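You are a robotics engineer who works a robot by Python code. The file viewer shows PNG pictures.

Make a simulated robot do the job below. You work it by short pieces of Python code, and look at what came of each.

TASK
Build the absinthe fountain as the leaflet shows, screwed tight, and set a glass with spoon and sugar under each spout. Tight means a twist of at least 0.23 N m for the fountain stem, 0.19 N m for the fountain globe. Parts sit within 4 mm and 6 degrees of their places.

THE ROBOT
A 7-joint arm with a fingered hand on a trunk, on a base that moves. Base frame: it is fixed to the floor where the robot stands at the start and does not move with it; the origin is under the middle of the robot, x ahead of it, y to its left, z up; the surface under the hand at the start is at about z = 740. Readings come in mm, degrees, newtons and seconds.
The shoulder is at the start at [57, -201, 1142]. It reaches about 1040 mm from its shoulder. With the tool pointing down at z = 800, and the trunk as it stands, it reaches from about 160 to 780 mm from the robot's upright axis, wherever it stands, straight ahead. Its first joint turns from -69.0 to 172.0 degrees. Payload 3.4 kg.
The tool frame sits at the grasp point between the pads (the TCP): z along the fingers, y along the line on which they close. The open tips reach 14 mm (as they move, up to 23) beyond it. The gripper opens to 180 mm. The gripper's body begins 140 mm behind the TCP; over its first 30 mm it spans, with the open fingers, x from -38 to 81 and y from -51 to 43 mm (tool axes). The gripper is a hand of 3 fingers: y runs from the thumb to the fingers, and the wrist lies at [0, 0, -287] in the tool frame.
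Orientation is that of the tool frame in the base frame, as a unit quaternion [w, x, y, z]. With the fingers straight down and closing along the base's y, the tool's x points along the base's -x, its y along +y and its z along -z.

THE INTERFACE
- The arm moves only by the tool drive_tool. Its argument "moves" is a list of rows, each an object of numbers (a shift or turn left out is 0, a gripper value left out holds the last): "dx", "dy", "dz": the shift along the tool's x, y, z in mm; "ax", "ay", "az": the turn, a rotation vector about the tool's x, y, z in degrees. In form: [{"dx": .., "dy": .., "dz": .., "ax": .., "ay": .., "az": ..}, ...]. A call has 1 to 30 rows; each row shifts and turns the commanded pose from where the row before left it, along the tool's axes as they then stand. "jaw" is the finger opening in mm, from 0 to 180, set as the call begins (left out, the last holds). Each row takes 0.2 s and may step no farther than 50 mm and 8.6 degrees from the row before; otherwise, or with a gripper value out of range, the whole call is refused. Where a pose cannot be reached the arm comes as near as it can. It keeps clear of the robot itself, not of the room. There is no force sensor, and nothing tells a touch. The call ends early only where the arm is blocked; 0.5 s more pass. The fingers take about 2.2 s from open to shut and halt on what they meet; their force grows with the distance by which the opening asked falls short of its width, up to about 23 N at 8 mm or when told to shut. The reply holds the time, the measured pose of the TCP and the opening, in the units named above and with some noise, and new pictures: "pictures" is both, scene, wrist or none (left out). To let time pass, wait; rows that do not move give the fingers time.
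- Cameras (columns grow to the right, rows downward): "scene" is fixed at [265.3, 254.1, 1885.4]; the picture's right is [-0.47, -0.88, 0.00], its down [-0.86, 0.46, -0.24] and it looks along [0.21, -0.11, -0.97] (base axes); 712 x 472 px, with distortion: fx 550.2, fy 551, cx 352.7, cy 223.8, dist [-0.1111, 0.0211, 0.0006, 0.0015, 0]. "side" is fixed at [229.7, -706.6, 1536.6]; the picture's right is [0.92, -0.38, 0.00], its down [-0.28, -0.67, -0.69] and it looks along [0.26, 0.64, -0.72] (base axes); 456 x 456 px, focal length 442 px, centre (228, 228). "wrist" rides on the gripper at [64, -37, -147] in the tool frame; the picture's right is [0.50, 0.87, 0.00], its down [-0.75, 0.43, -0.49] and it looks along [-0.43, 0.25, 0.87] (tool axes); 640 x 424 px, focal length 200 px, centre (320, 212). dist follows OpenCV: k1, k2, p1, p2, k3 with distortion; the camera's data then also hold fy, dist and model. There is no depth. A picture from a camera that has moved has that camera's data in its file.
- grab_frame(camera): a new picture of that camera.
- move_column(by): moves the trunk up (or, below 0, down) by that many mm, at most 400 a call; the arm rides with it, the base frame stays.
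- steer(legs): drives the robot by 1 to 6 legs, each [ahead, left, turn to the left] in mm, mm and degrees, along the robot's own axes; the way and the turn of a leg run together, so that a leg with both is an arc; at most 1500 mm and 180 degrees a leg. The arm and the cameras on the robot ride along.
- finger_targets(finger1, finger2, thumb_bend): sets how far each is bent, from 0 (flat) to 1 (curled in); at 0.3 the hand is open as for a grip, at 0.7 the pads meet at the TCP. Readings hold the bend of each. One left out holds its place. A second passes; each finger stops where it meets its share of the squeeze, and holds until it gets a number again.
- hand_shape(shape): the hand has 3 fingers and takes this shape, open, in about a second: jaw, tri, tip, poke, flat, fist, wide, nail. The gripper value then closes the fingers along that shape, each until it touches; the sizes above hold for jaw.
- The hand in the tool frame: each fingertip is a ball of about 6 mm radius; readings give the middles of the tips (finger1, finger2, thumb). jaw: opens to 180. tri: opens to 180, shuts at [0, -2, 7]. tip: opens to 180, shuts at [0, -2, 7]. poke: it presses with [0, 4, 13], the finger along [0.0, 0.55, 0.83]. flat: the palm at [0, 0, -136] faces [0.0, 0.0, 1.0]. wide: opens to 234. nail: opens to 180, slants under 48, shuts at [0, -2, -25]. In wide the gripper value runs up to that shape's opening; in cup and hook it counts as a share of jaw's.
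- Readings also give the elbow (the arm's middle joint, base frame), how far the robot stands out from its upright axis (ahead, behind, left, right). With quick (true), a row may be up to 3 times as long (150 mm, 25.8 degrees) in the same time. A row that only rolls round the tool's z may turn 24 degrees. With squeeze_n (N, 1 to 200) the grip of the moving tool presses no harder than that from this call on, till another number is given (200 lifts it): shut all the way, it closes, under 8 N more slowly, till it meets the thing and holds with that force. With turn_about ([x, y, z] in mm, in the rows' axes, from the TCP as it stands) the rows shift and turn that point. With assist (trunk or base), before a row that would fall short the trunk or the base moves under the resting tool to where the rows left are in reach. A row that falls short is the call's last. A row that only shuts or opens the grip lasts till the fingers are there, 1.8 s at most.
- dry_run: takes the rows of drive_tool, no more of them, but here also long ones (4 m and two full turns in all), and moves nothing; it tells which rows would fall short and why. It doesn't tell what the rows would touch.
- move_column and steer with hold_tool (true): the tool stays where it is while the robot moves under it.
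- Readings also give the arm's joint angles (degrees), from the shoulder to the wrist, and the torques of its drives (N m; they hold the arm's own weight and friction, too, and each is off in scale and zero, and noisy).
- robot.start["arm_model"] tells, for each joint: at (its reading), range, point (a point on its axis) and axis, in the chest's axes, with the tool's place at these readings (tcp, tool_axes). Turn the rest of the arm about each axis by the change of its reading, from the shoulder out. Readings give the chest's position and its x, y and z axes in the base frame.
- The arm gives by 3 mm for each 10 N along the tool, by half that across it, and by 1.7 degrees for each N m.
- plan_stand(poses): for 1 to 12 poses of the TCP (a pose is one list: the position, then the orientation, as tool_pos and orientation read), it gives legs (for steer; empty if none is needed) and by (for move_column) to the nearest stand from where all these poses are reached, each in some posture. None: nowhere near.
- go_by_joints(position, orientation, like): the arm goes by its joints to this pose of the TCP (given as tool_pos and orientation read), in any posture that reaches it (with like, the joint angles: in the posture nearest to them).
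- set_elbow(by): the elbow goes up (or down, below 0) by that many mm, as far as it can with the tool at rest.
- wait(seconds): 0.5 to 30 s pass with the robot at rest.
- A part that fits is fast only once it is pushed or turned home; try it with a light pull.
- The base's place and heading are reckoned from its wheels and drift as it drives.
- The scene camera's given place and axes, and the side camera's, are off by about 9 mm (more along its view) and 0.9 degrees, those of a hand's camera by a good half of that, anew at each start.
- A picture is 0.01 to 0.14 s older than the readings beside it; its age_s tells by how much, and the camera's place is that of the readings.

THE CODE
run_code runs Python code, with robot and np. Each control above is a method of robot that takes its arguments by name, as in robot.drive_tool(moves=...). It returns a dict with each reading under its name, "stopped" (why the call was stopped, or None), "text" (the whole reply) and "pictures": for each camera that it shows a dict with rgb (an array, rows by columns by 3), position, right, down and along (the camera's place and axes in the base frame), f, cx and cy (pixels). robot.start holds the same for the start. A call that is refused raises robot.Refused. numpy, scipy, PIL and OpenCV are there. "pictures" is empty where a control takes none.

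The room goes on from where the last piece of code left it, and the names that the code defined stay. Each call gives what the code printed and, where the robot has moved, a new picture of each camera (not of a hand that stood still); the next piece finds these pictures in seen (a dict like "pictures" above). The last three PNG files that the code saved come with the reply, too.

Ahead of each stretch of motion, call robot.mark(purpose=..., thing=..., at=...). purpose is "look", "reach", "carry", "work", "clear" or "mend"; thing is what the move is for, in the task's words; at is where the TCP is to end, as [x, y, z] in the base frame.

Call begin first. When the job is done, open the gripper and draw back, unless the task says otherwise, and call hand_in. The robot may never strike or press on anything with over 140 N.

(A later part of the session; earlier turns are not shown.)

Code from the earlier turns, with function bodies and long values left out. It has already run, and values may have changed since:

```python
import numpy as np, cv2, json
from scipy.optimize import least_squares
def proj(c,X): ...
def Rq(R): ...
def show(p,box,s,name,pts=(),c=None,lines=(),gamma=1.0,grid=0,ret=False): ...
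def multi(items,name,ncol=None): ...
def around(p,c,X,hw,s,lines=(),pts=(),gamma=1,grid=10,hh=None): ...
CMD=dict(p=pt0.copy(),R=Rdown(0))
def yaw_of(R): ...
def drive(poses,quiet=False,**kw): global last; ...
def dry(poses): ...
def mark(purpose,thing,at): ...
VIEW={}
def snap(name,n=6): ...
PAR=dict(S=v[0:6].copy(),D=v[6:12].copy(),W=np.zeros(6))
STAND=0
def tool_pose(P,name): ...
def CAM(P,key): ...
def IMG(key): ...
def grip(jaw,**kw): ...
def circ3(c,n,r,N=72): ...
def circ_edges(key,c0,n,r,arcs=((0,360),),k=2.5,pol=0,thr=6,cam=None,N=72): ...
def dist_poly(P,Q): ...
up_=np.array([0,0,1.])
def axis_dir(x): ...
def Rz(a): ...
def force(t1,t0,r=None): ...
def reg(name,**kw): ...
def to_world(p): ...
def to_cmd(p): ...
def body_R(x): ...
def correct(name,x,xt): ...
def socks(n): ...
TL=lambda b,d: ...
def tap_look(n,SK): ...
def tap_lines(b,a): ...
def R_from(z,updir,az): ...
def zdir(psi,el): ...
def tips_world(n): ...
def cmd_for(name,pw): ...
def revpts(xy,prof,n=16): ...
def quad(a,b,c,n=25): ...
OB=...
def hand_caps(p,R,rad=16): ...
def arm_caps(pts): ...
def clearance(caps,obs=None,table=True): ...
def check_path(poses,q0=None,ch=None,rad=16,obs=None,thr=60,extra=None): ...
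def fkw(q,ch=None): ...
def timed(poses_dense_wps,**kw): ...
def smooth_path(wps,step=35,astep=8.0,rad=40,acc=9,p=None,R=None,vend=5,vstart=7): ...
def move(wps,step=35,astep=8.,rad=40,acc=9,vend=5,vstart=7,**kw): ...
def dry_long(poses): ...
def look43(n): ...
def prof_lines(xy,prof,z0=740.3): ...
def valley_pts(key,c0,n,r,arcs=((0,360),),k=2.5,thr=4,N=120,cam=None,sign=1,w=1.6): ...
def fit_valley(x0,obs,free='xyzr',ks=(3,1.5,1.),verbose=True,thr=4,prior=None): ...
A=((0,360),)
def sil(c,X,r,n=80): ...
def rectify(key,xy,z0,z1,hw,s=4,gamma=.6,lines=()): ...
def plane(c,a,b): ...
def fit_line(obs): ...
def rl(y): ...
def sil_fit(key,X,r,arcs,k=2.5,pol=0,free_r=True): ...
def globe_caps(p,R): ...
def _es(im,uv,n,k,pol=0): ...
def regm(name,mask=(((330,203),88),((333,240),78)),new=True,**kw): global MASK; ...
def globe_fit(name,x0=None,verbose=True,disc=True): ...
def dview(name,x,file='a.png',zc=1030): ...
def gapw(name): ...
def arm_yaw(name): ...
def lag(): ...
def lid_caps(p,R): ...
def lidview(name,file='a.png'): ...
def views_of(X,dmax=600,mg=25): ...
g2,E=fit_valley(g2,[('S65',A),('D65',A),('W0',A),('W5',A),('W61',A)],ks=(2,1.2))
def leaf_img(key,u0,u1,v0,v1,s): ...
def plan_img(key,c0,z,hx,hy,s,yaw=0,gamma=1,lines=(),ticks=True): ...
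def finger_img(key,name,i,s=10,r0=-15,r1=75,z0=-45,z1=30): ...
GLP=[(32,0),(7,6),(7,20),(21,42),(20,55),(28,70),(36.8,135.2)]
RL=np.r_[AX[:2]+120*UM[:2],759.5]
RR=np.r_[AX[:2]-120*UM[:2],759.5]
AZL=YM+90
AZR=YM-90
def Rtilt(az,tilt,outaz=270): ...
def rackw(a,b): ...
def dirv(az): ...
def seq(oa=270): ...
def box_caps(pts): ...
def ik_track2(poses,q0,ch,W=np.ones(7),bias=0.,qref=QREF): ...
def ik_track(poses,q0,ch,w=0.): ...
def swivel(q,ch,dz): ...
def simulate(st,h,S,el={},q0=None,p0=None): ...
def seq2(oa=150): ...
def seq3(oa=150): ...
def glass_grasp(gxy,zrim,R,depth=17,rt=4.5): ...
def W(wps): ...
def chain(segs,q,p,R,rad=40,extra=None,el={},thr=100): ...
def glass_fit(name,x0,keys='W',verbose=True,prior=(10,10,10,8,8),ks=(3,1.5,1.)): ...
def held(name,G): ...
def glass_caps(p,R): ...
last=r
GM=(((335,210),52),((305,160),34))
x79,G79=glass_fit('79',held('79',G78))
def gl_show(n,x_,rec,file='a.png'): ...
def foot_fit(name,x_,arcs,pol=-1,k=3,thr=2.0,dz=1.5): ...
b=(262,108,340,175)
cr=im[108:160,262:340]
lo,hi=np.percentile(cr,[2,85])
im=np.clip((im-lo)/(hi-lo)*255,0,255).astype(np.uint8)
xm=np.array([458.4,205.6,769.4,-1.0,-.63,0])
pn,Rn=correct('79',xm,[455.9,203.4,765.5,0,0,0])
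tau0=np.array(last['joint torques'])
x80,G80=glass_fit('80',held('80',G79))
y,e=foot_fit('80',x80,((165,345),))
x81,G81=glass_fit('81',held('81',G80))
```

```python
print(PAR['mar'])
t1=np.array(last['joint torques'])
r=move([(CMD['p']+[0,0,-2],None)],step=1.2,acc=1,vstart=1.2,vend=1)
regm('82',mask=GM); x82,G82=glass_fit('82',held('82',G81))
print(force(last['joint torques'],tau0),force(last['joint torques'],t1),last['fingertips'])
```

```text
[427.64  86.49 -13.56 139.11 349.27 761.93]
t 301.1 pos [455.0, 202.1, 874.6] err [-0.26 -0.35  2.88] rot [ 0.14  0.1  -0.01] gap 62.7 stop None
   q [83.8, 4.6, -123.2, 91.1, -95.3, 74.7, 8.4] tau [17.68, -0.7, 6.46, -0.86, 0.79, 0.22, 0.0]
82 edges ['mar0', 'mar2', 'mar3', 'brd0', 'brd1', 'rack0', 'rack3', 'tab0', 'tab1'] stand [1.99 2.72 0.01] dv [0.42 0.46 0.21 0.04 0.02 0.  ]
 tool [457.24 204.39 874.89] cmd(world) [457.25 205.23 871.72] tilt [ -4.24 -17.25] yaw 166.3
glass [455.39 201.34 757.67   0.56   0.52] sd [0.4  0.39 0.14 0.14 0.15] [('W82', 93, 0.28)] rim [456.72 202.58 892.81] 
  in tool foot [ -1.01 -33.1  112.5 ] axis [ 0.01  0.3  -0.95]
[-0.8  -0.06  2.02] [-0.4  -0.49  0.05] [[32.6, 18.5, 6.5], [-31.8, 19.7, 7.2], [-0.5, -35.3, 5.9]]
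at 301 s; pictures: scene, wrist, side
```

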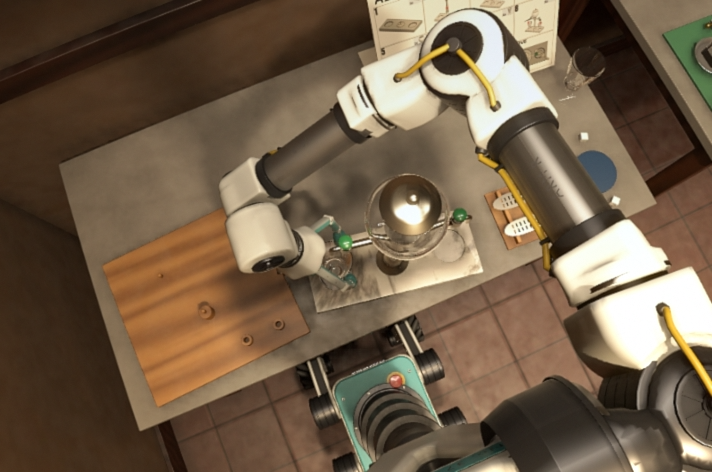

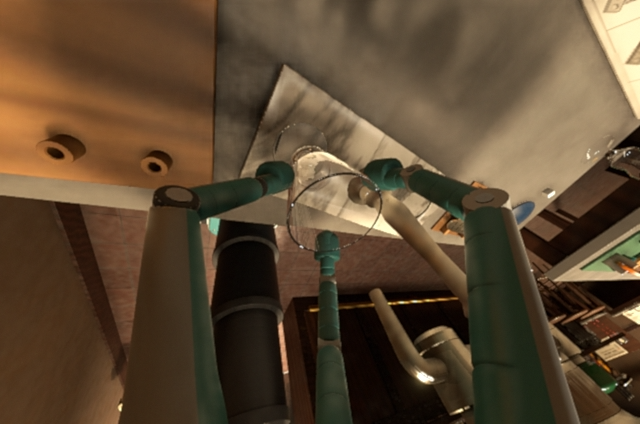

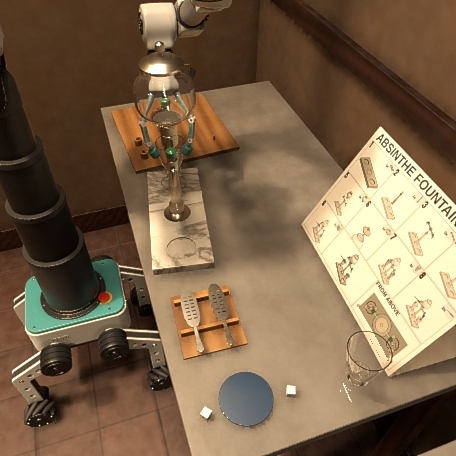

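```python
ZF=757.8; RL[2]=RR[2]=ZF
OB['gL']=revpts(RL[:2],[(r,z+ZF) for r,z in GLP],24)
p0,R0=CMD['p'].copy(),CMD['R'].copy(); pw=to_world(p0)
Rg2=Rtilt(172,20,30); pg2,rho=glass_grasp(g2[:2],875.5,Rg2)
w=[(p0-R0[:,2]*50,None)]+W([(pw+95*dirv(AZL-15)+[0,0,75],None),([630,270,975],Rz(-20)@Rtilt(100,15,270)@Rz(24)),([670,60,1000],Rz(-45)@Rtilt(150,10,270)@Rz(74)),([620,-330,990],Rtilt(175,16,30)@Rz(-25)),(pg2+[0,12,100],Rg2),(pg2+[0,0,62],Rg2)])
ps=smooth_path(w,step=38,rad=30,acc=7,vstart=5,vend=3)
print([round(yaw_of(R)) for p,R in ps])
tr=check_path(ps,rad=58,thr=100); print(np.round([t[0][6] for t in tr]),np.round([t[0][3] for t in tr])); dry_long(ps)
```

```text
offset 1.7668936833018911 tcp [ 587.31 -462.04  858.36] rho 39.28061901027413 tip z [838.35 858.5  858.5 ]
[166, 166, 166, 166, 166, 166, 160, 155, 149, 143, 139, 135, 130, 126, 121, 114, 108, 101, 94, 88, 81, 75, 68, 62, 55, 48, 41, 33, 27, 24, 24, 24, 24]
n 33 max ik err 0.0 end q [  81.   75. -120.   58.  -58.   38.   33.] elbow [ 198. -341. 1369.] min elbow z 1346
{'stem': (87, 'pad', 0), 'arm': (25, 'hand', 0), 'g2': (19, 'tip', 32), 'marble': (83, 'tip', 0), 'globe': (52, 'fore', 0), 'taps': (27, 'hand', 0), 'gL': (12, 'tip', 1)}
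[ 8.  8.  8.  7.  5.  2.  3.  3.  3.  6.  9. 12. 14. 16. 17. 21. 24. 27. 30. 32. 33. 35. 36. 36. 37. 37. 39. 40. 40. 39. 36. 34. 33.] [91. 92. 92. 91. 86. 80. 75. 70. 65. 66. 70. 74. 76. 79. 80. 83. 85. 86. 87. 87. 87. 86. 84. 82. 79. 76. 73. 69. 66. 63. 60. 59. 58.]
every row is in reach
fingertips at the last pose, as now bent (base frame): [[552.0, -460.0, 901.0], [609.0, -435.0, 920.0], [600.0, -498.0, 921.0]]
at 301 s; pictures: scene, wrist, side
```

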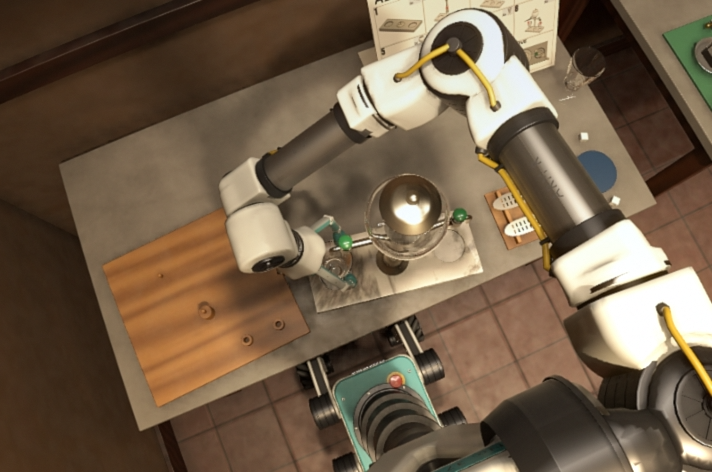

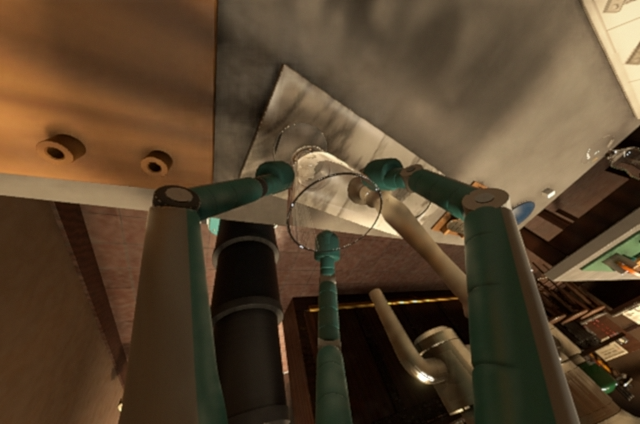

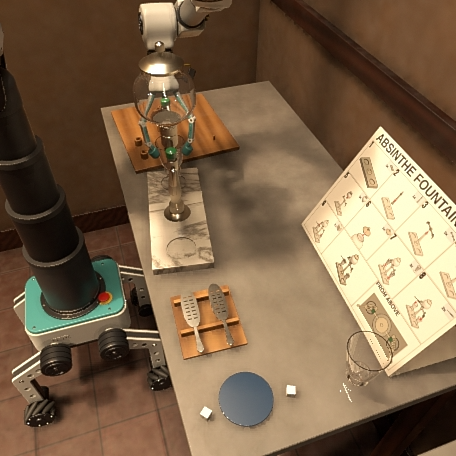

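```python
mark('clear','glass',w[1][0])
r=drive([(p0,R0)],jaw=106); print(r['fingertips'])
r=drive(smooth_path(w[:2],step=30,rad=25,acc=6,vstart=5,vend=10)); print(r['elbow'])
regm('83',mask=())
xg,E=fit_valley(np.r_[RL[:2],893,36],[('W83',A),('S83',A,.7)],free='xyz',ks=(3,1.5,1))
xL,_=glass_fit('83',np.r_[xg[:2],xg[2]-135.15,0,0],'WS')
gl_show('83',np.r_[xg[:2],ZF,0,0,0],RL)
```

```text
t 302.6 pos [454.9, 202.6, 873.7] err [-0.36  0.15  1.98] rot [ 0.14  0.1  -0.01] gap 105.1 stop None
   q [83.6, 4.5, -123.2, 90.9, -95.4, 74.6, 8.3] tau [17.94, 0.1, 6.2, -0.5, 0.73, 0.22, 0.05]
[[50.8, 28.9, 7.3], [-51.4, 29.1, 6.8], [-0.2, -59.0, 6.4]]
t 304.9 pos [500.0, 286.6, 948.1] err [-0.7   0.72  1.38] rot [ 0.16  0.21 -0.03] gap 105.7 stop None
   q [87.5, -4.0, -115.7, 80.0, -87.2, 82.6, 2.6] tau [18.25, 1.27, 7.49, -0.79, 0.78, 0.26, 0.07]
[490.7, 52.8, 1375.3]
83 edges ['mar0', 'mar1', 'mar2', 'mar3', 'brd0', 'brd1', 'rack1', 'rack3', 'tab0', 'tab1'] stand [2.03 2.71 0.  ] dv [ 0.13 -0.44  0.42  0.02  0.09 -0.04]
 tool [501.77 288.31 947.72] cmd(world) [502.73 288.61 946.72] tilt [ -4.38 -17.28] yaw 166.3
[456.76 202.41 892.87  36.  ] sd [0.06 0.07 0.1 ] [('W83', 107, -0.07, 0.28), ('S83', 102, 0.04, 0.16)]
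glass [456.78 202.87 757.71  -0.01  -0.21] sd [0.47 0.41 0.14 0.2  0.16] [('W83', 108, 0.28), ('S83', 102, 0.07)] rim [456.76 202.38 892.86] 
  in tool foot [-22.91  29.88 209.79] axis [-0.    0.31 -0.95]
at 305 s; pictures: scene, wrist, side, a.png
```

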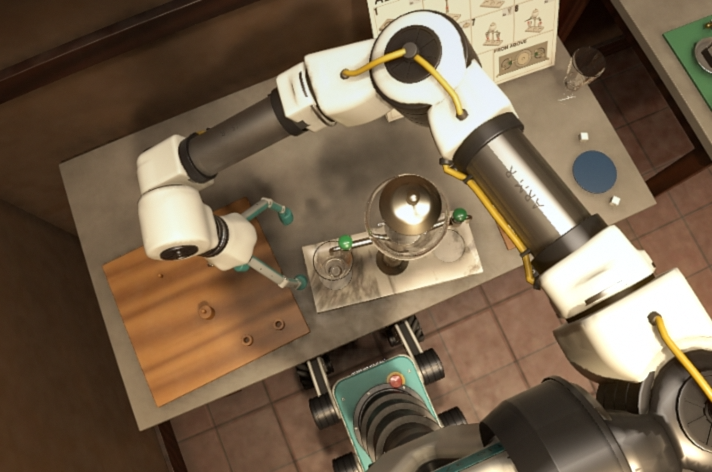

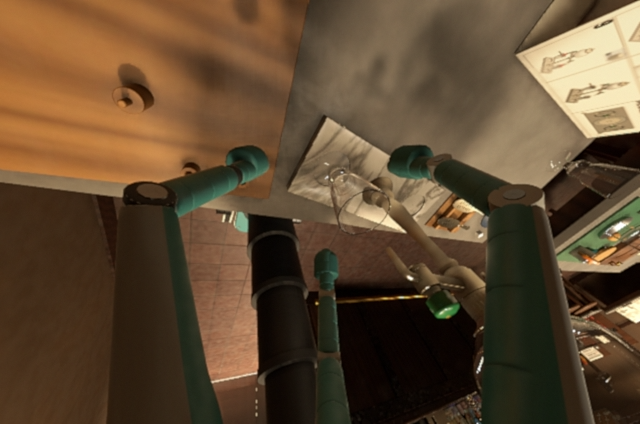

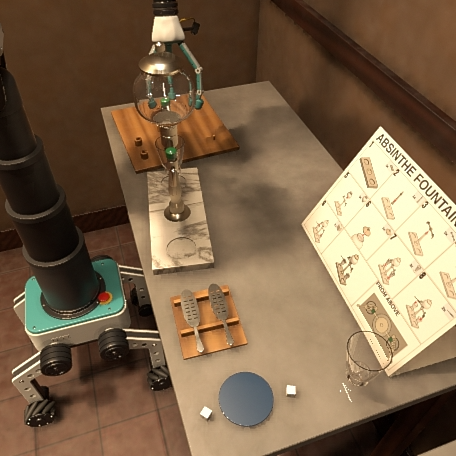

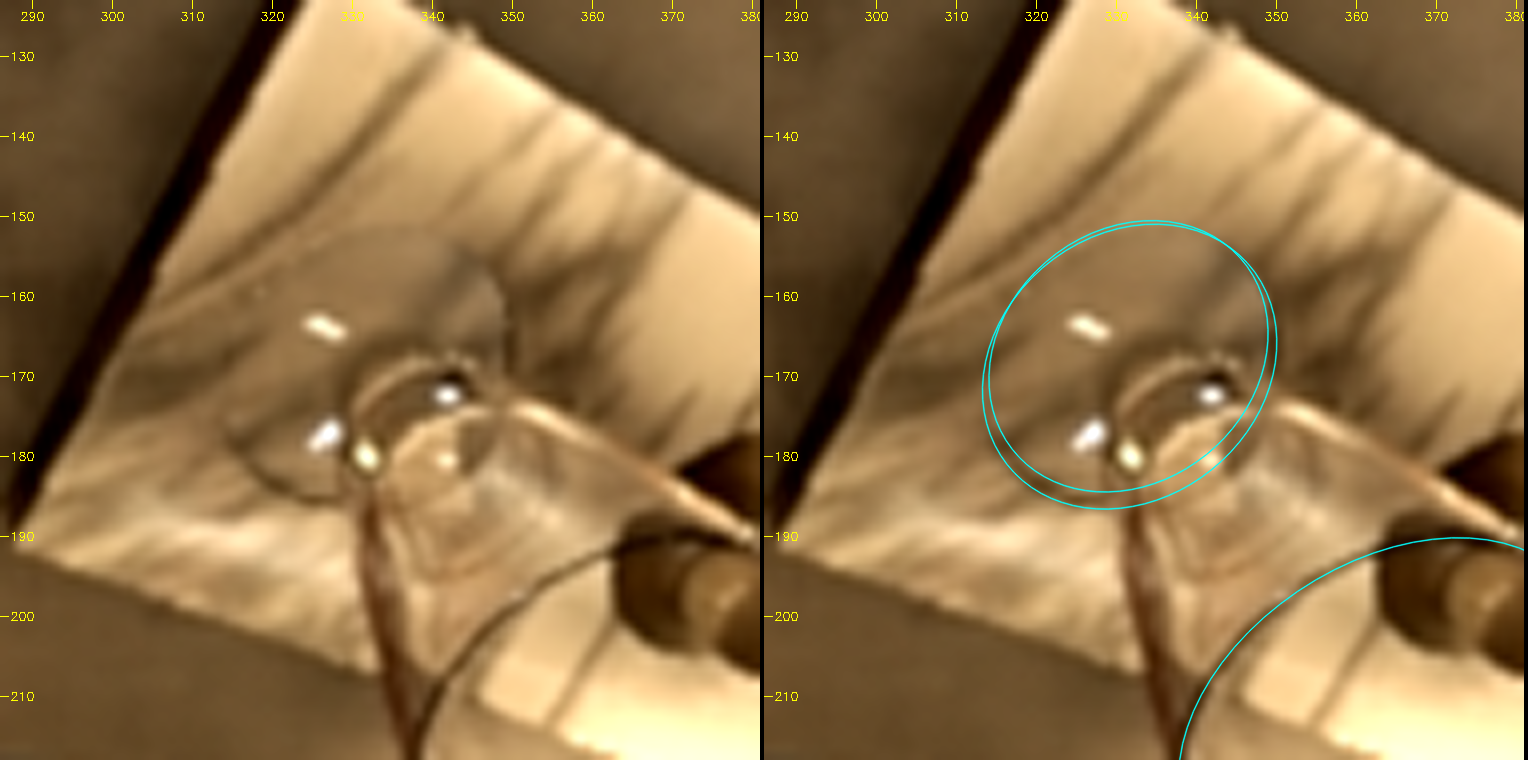

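```python
GL=xg.copy(); OB['gL']=revpts(GL[:2],[(r,z+ZF) for r,z in GLP],24)
w2=W([([630,260,980],Rz(-20)@Rtilt(100,15,270)@Rz(24)),([670,60,1000],Rz(-45)@Rtilt(150,10,270)@Rz(74)),([620,-330,990],Rtilt(175,16,30)@Rz(-25)),(pg2+[0,12,100],Rg2),(pg2+[0,0,62],Rg2)])
ps=smooth_path(w2,step=38,rad=30,acc=7,vstart=9,vend=3)
tr=check_path(ps,rad=56,thr=100)
mark('reach','glass',to_cmd(pg2))
r=drive(ps,jaw=94); print(r['elbow'],r['chest position'])
reg('84')
gb,E=fit_valley(g2,[('W84',A)],free='xy',ks=(4,2,1.2))
c=CAM(PAR,'W84')
show(IMG('W84'),(200,60,460,280),4,'a.png',c=c,lines=[circ3(gb[:3],up_,gb[3]),circ3(np.r_[gb[:2],741],up_,33)],gamma=.8,grid=20)
```

```text
n 29 max ik err 0.0 end q [  81.   75. -121.   58.  -58.   38.   33.] elbow [ 199. -340. 1369.] min elbow z 1369
{'arm': (57, 'pad', 1), 'g2': (19, 'tip', 28), 'taps': (75, 'pad', 1), 'gL': (59, 'tip', 0)}
t 311.3 pos [586.0, -465.4, 920.5] err [ 0.77 -0.62  0.14] rot [ 0.12 -0.19 -0.08] gap 93.2 stop None
   q [79.2, 75.8, -116.5, 60.2, -62.6, 37.9, 36.2] tau [11.35, 5.39, 5.98, -1.93, 0.9, -0.08, -0.04]
[190.7, -345.1, 1371.3] [106.5, 222.7, 1408.1]
84 edges ['mar1', 'brd2', 'rack1', 'rack2', 'rack3', 'tab1', 'tab2', 'tab3'] stand [2.04 2.5  0.02] dv [ 0.41 -1.69  0.74 -0.05 -0.01  0.13]
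 tool [ 588.62 -465.01  920.87] cmd(world) [ 587.48 -462.13  920.36] tilt [19.53 -2.56] yaw 23.7
[ 590.64 -462.46  875.88   35.9 ] sd [0.05 0.05] [('W84', 120, 0.15, 0.14)]
at 311 s; pictures: scene, wrist, side, a.png
```

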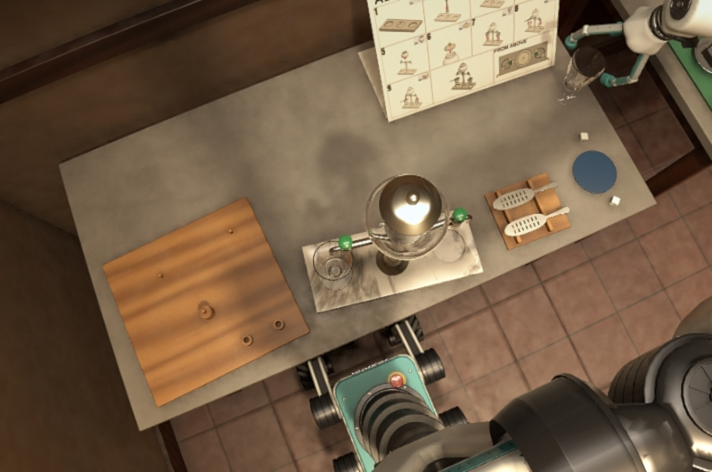

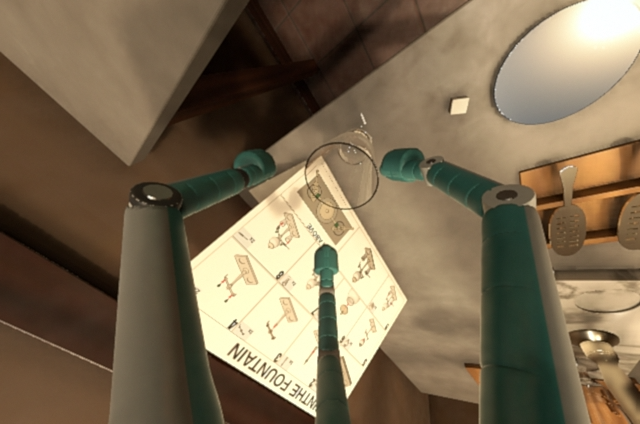

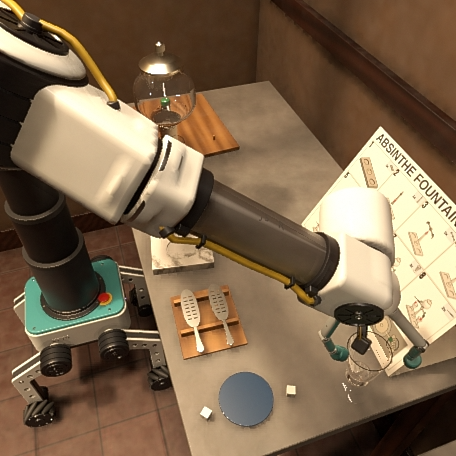

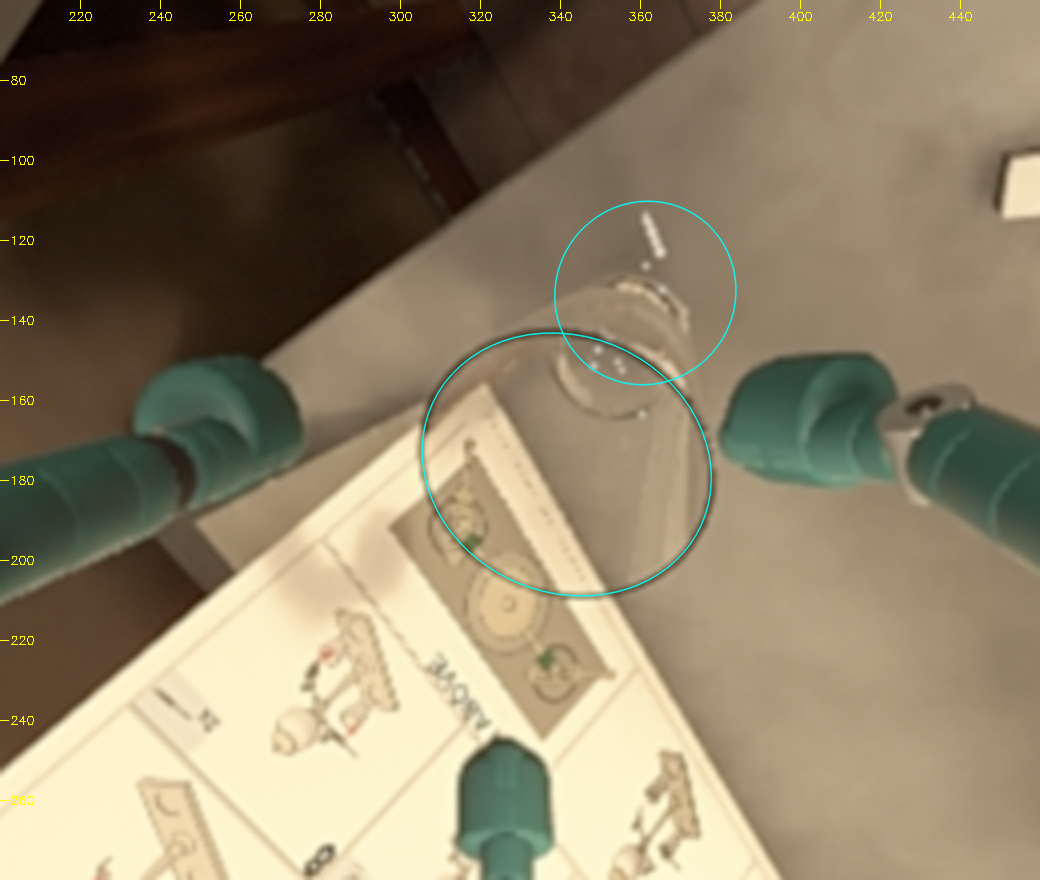

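```python
gb,E=fit_valley([*gb[:2],875.45,36.0],[('W84',A)],free='xyz',ks=(2,1.2))
pg2,rho=glass_grasp(gb[:2],gb[2],Rg2)
pt=cmd_for('84',pg2)
r=move([(pt,None)],step=16,acc=5,vstart=6,vend=2.5,jaw=88)
reg('85')
x85,G85=glass_fit('85',[*gb[:2],740.3,0,0]); rimc=x85[:3]+135.15*axis_dir(x85)
pg2b,_=glass_grasp(rimc[:2],rimc[2],Rg2); dl=pg2b-tool_pose(PAR,'85')[0]; print(dl)
ims=[np.clip(leaf_img(k,250,420,0,95,5),0,255).astype(np.uint8) for k in('W85','W75')]
multi(ims,'a.png')
```

```text
[ 590.53 -462.53  876.21   36.  ] sd [0.08 0.06 0.15] [('W84', 120, -0.01, 0.13)]
offset 1.7668936832930846 tcp [ 588.78 -462.28  859.07] rho 39.280619010274364 tip z [839.06 859.21 859.21]
t 313.3 pos [585.8, -462.5, 857.7] err [ 0.4  -0.45 -0.87] rot [ 0.23 -0.17 -0.06] gap 87.9 stop None
   q [68.2, 70.5, -114.3, 53.9, -52.6, 31.8, 29.0] tau [11.42, 10.04, 4.33, -3.57, 0.7, -0.16, 0.02]
85 edges ['mar1', 'mar3', 'brd1', 'rack1', 'rack2', 'tab1', 'tab2', 'tab3'] stand [2.   2.35 0.02] dv [-0.11 -1.45 -0.18 -0.09  0.13  0.17]
 tool [ 588.37 -462.06  857.49] cmd(world) [ 587.69 -459.5   858.57] tilt [19.43 -2.46] yaw 23.6
glass [ 589.93 -461.73  740.43   -0.01   -0.23] sd [0.29 0.25 0.1  0.1  0.1 ] [('W85', 120, 0.14)] rim [ 589.91 -462.28  875.58] 
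  in tool foot [ 33.41  19.34 110.52] axis [-0.3  -0.17 -0.94]
offset 1.7668936833020088 tcp [ 588.16 -462.03  858.44] rho 39.280619010274165 tip z [838.43 858.58 858.58]
[-0.21  0.03  0.95]
at 313 s; pictures: scene, wrist, side, a.png
```

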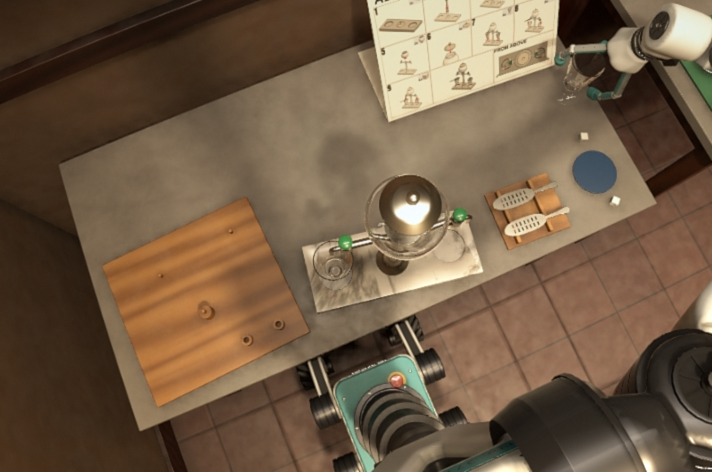

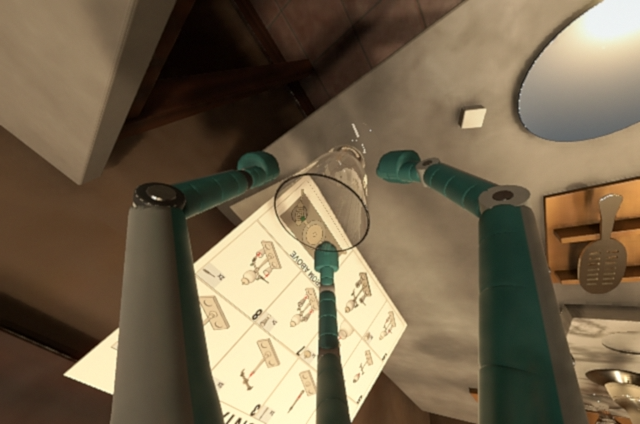

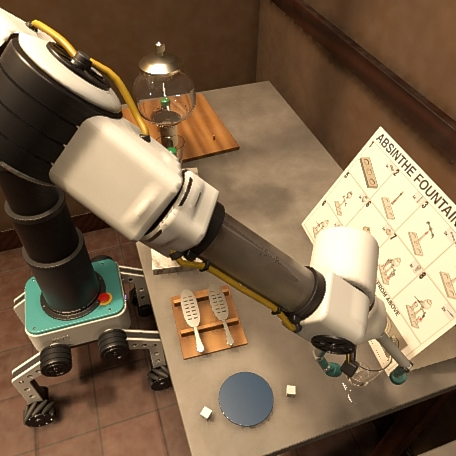

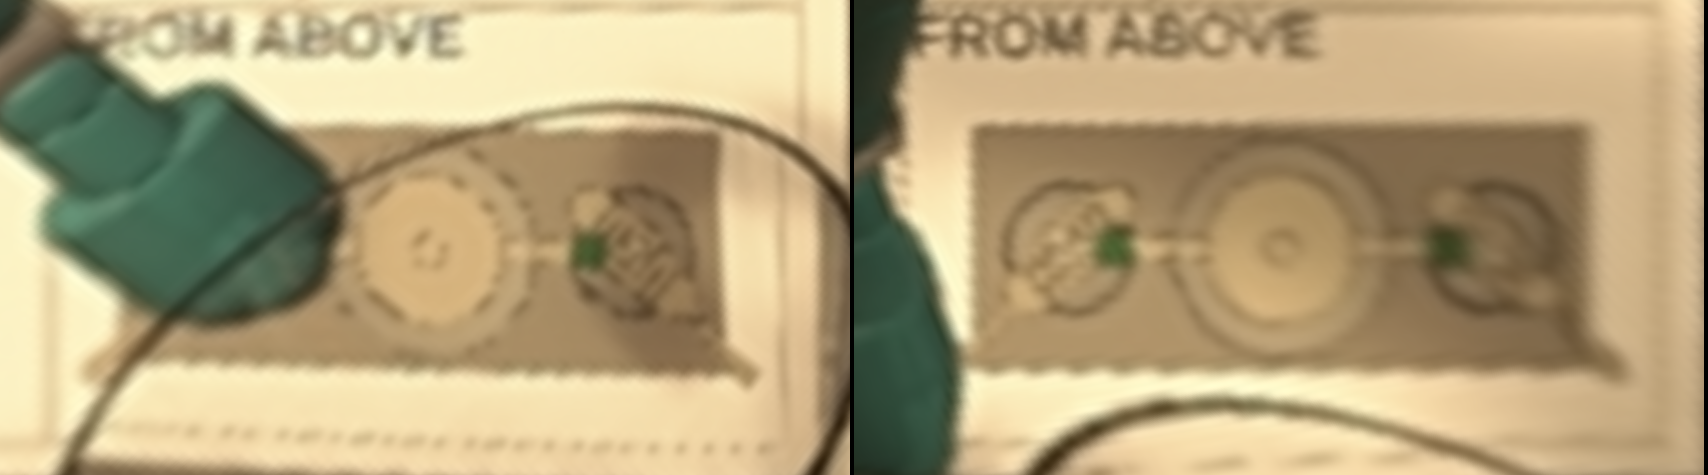

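```python
r=grip(0,squeeze_n=7.5)
reg('86'); x86,G86=glass_fit('86',x85); G0=G86
OB.pop('g2')
RRg=Rtilt(AZR,20,30); pR=np.r_[RR[:2]+(Rz(AZR-172)@np.r_[pg2b[:2]-rimc[:2],0])[:2],857.5+ZF-740.3]
OB['rack']=np.array([np.r_[rackw(a,b),766] for a in np.arange(-60,61,15) for b in np.arange(-80,81,15)])
w=[(CMD['p']+[-3,6,55],None)]+W([([470,-300,935],Rtilt(215,20,30)),(pR+85*dirv(AZR)+[0,0,32],RRg)])
ps=smooth_path(w,step=32,rad=35,acc=6,vstart=3,vend=4)
tr=check_path(ps,rad=38,extra=glass_caps,thr=100); dry(ps)
chain([[(pR+[0,0,10],RRg),(pR,RRg)]],tr[-1][0],*ps[-1],extra=glass_caps,rad=38,thr=120)
```

```text
t 315.6 pos [586.4, -462.1, 858.1] err [ 1.   -0.05 -0.47] rot [ 0.19 -0.05  0.04] gap 63.4 stop None
   q [68.5, 70.7, -114.5, 54.3, -53.2, 31.8, 29.5] tau [12.91, 9.64, 6.16, -3.21, 0.71, -0.35, 0.12]
   [[32.9, 19.8, 7.2], [-32.8, 19.1, 6.8], [0.0, -37.0, 7.1]] [0.56, 0.56, 0.56]
86 edges ['mar1', 'mar2', 'mar3', 'brd1', 'rack1', 'rack2', 'tab1', 'tab2', 'tab3'] stand [1.91 2.29 0.02] dv [-1.04 -0.6  -0.1  -0.04  0.1   0.12]
 tool [ 587.82 -460.4   858.07] cmd(world) [ 587.59 -459.57  858.57] tilt [19.4  -2.49] yaw 23.6
glass [ 590.96 -460.08  741.04   -1.16    0.36] sd [0.33 0.27 0.11 0.12 0.11] [('W86', 113, 0.15)] rim [ 588.23 -459.23  876.16] 
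  in tool foot [ 31.94  18.82 111.06] axis [-0.28 -0.15 -0.95]
n 20 max ik err 0.0 end q [  75.   89. -117.  112.  -85.   42.   -8.] elbow [ 103. -360. 1383.] min elbow z 1336
{'arm': (63, 'bowl', 19), 'leaf': (38, 'foot', 0), 'marble': (26, 'foot', 19), 'taps': (92, 'bowl', 19), 'rack': (24, 'foot', 18), 'table': (2, 'foot', 0)}
every row is in reach
fingertips at the last pose, as now bent (base frame): [[368.0, -150.0, 888.0], [350.0, -90.0, 908.0], [413.0, -105.0, 907.0]]
n 7 max ik err 0.0 end q [  73.   75. -118.  113.  -97.   37.   13.] elbow [ 187. -348. 1356.] min elbow z 1356
{'stem': (52, 'foot', 5), 'arm': (27, 'hand', 6), 'marble': (0, 'foot', 5), 'globe': (75, 'hand', 5), 'taps': (29, 'hand', 6), 'rack': (26, 'foot', 0), 'table': (16, 'foot', 6)}
at 316 s; pictures: scene, wrist, side
```

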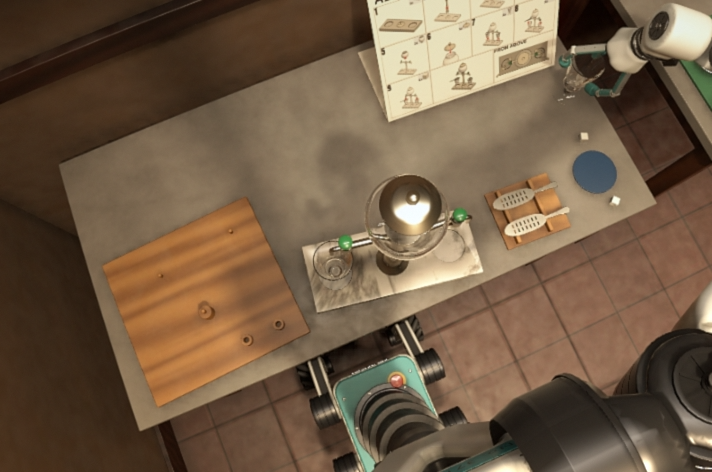

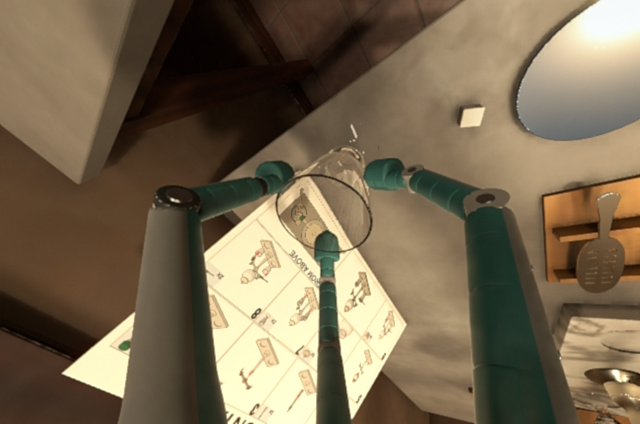

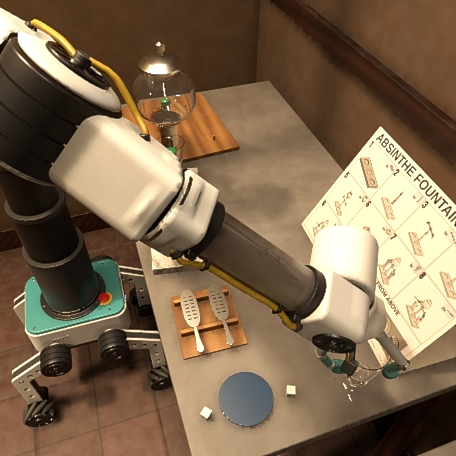

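```python
mark('carry','glass',to_cmd(pR))
r=drive(ps,squeeze_n=10); print(r['elbow'],r['chest position'])
GM2=(((322,210),54),((352,160),36))
VIEW['87']=snap('87',n=10); VIEW['87']['stand']=STAND
regm('87',mask=GM2,new=False); x87,G87=glass_fit('87',held('87',G86))
rc,E=fit_valley(np.r_[RR[:2],762,34],[('W87',A)],free='xy',ks=(3,1.5))
gl_show('87',x87,RR)
```

```text
t 320.7 pos [376.2, -117.9, 907.3] err [-1.02 -1.05  0.3 ] rot [ 0.24  0.07 -0.13] gap 62.4 stop None
   q [68.8, 89.3, -110.5, 112.3, -85.5, 41.9, -7.8] tau [5.56, 6.76, 6.27, 1.08, 1.23, -0.05, -0.04]
[103.0, -353.6, 1385.5] [104.1, 223.0, 1408.2]
87 edges ['mar0', 'mar1', 'mar2', 'brd0', 'brd1', 'brd2', 'brd3', 'rack0', 'rack1', 'rack2', 'rack3', 'tab0', 'tab2', 'tab3'] stand [1.87 2.38 0.02] dv [-0.4   1.05  0.82 -0.15 -0.04  0.03]
 tool [ 378.24 -114.29  907.57] cmd(world) [ 379.23 -114.36  907.  ] tilt [ 4.61 19.16] yaw 107.9
glass [ 377.75 -106.96  790.82   -0.42   -2.97] sd [0.38 0.48 0.12 0.16 0.17] [('W87', 82, 0.27)] rim [ 376.77 -113.96  925.78] 
  in tool foot [ 28.03  18.59 112.04] axis [-0.25 -0.15 -0.96]
[398.64 -29.92 762.    34.  ] sd [0.11 0.16] [('W87', 65, 0.18, 0.33)]
at 321 s; pictures: scene, wrist, side, a.png
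```

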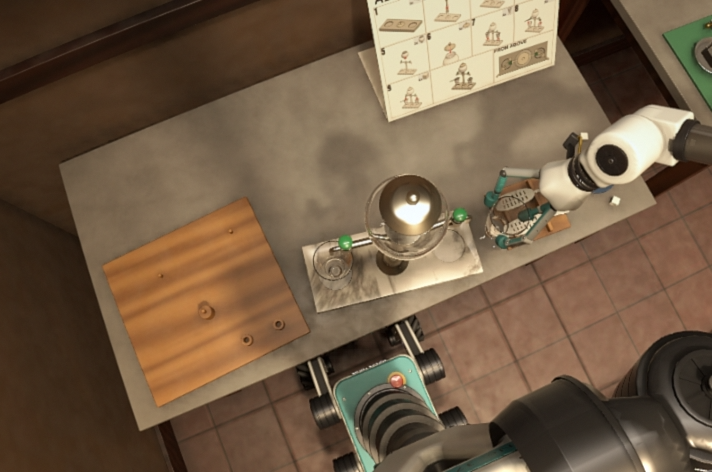

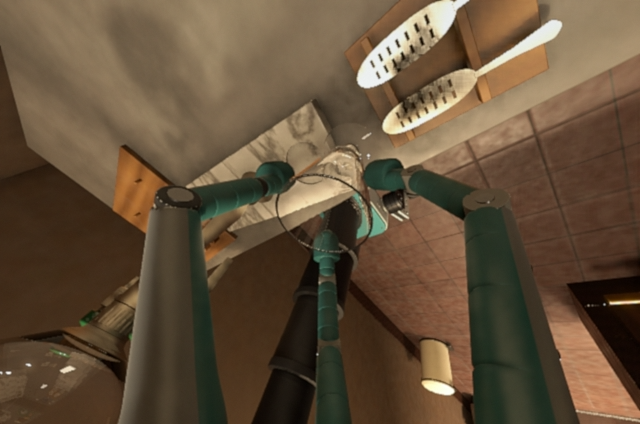

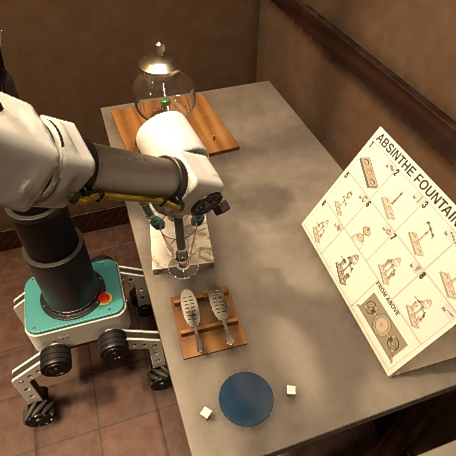

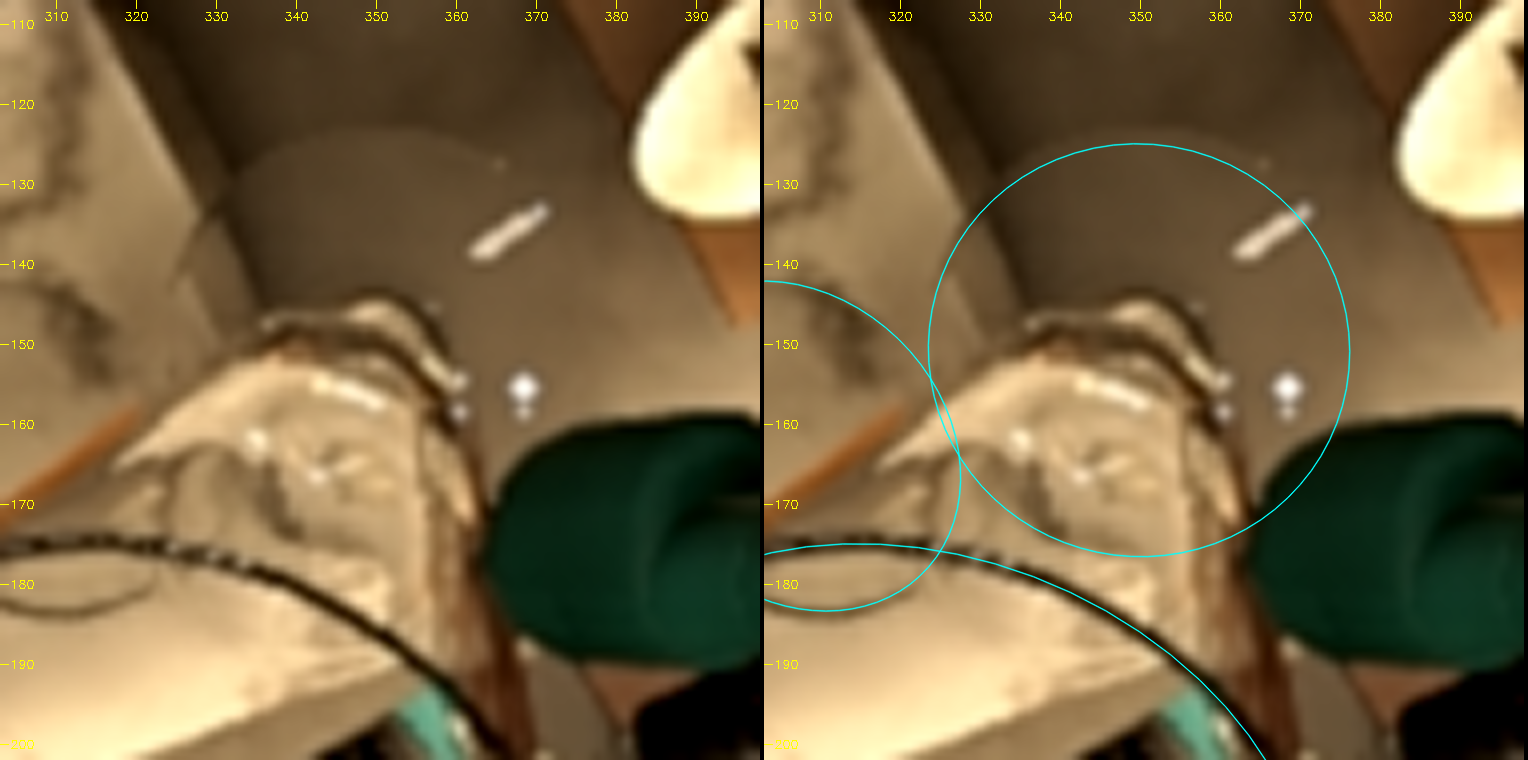

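```python
def with_foot(name,x_,arcs):
    y,e=foot_fit(name,x_,arcs); rim=x_[:3]+135.15*axis_dir(x_); d=(rim[:2]-y)/135.15
    xx=np.r_[y,x_[2],np.degrees(np.arctan(d)),0]; print('combined',xx); return xx
xm=with_foot('87',x87,((215,310),))
c=CAM(PAR,'D87'); Rb=body_R(xm); ls=[circ3(xm[:3]+Rb[:,2]*z,Rb[:,2],r_) for r_,z in((33,1),(36,135.15))]
multi([around(IMG('D87'),c,xm[:3]+[0,0,50],30,9,hh=45),around(IMG('D87'),c,xm[:3]+[0,0,50],30,9,hh=45,lines=ls)],'b.png')
RRt=np.array([399.3,-30.0])
pn,Rn=correct('87',xm,[*RRt,768,0,0,0])
ps=smooth_path([(pn+25*dirv(AZR)+[0,0,4],Rn),(pn,Rn)],step=20,acc=5,rad=15,vstart=6,vend=3)
G0=G87; tr=check_path(ps,rad=38,extra=glass_caps,thr=100)
r=drive(ps); print(r['elbow'])
VIEW['88']=snap('88',n=14); VIEW['88']['stand']=STAND
regm('88',mask=GM2,new=False); x88,G88=glass_fit('88',held('88',G87)); xm=with_foot('88',x88,((195,375),))
gl_show('88',xm,RR)
```

```text
foot [ 378.88 -110.25] 27 0.369650833304525
combined [ 378.88 -110.25  790.82   -0.9    -1.57    0.  ]
n 8 max ik err 0.0 end q [  69.   75. -110.  114.  -99.   42.   16.] elbow [ 184. -347. 1351.] min elbow z 1351
{'stem': (51, 'foot', 7), 'arm': (30, 'hand', 7), 'marble': (4, 'foot', 7), 'globe': (68, 'hand', 7), 'taps': (27, 'hand', 7), 'rack': (28, 'foot', 0), 'table': (25, 'foot', 6)}
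t 322.6 pos [398.9, -34.0, 885.6] err [-0.6  -0.59  1.35] rot [ 0.41  0.22 -0.13] gap 62.4 stop None
   q [67.5, 76.1, -108.8, 114.8, -99.7, 42.6, 16.0] tau [7.96, 7.0, 6.12, 1.64, 0.87, -0.22, 0.08]
[182.7, -344.2, 1352.7]
88 edges ['mar1', 'mar2', 'brd1', 'brd2', 'brd3', 'rack0', 'rack3', 'tab0', 'tab3'] stand [1.89 2.43 0.02] dv [ 0.22  0.5   0.33 -0.13 -0.04  0.01]
 tool [401.34 -31.3  884.98] cmd(world) [401.5  -30.86 884.25] tilt [ 3.63 17.77] yaw 107.4
glass [398.21 -28.4  768.37   0.95  -1.  ] sd [0.54 0.65 0.23 0.23 0.21] [('W88', 68, 0.31)] rim [400.44 -30.76 903.48] 
  in tool foot [ 29.12  19.4  111.32] axis [-0.26 -0.16 -0.95]
foot [399.76 -30.61] 33 0.7433435002806237
combined [399.76 -30.61 768.37   0.29  -0.06   0.  ]
at 323 s; pictures: scene, wrist, side, b.png, a.png
```

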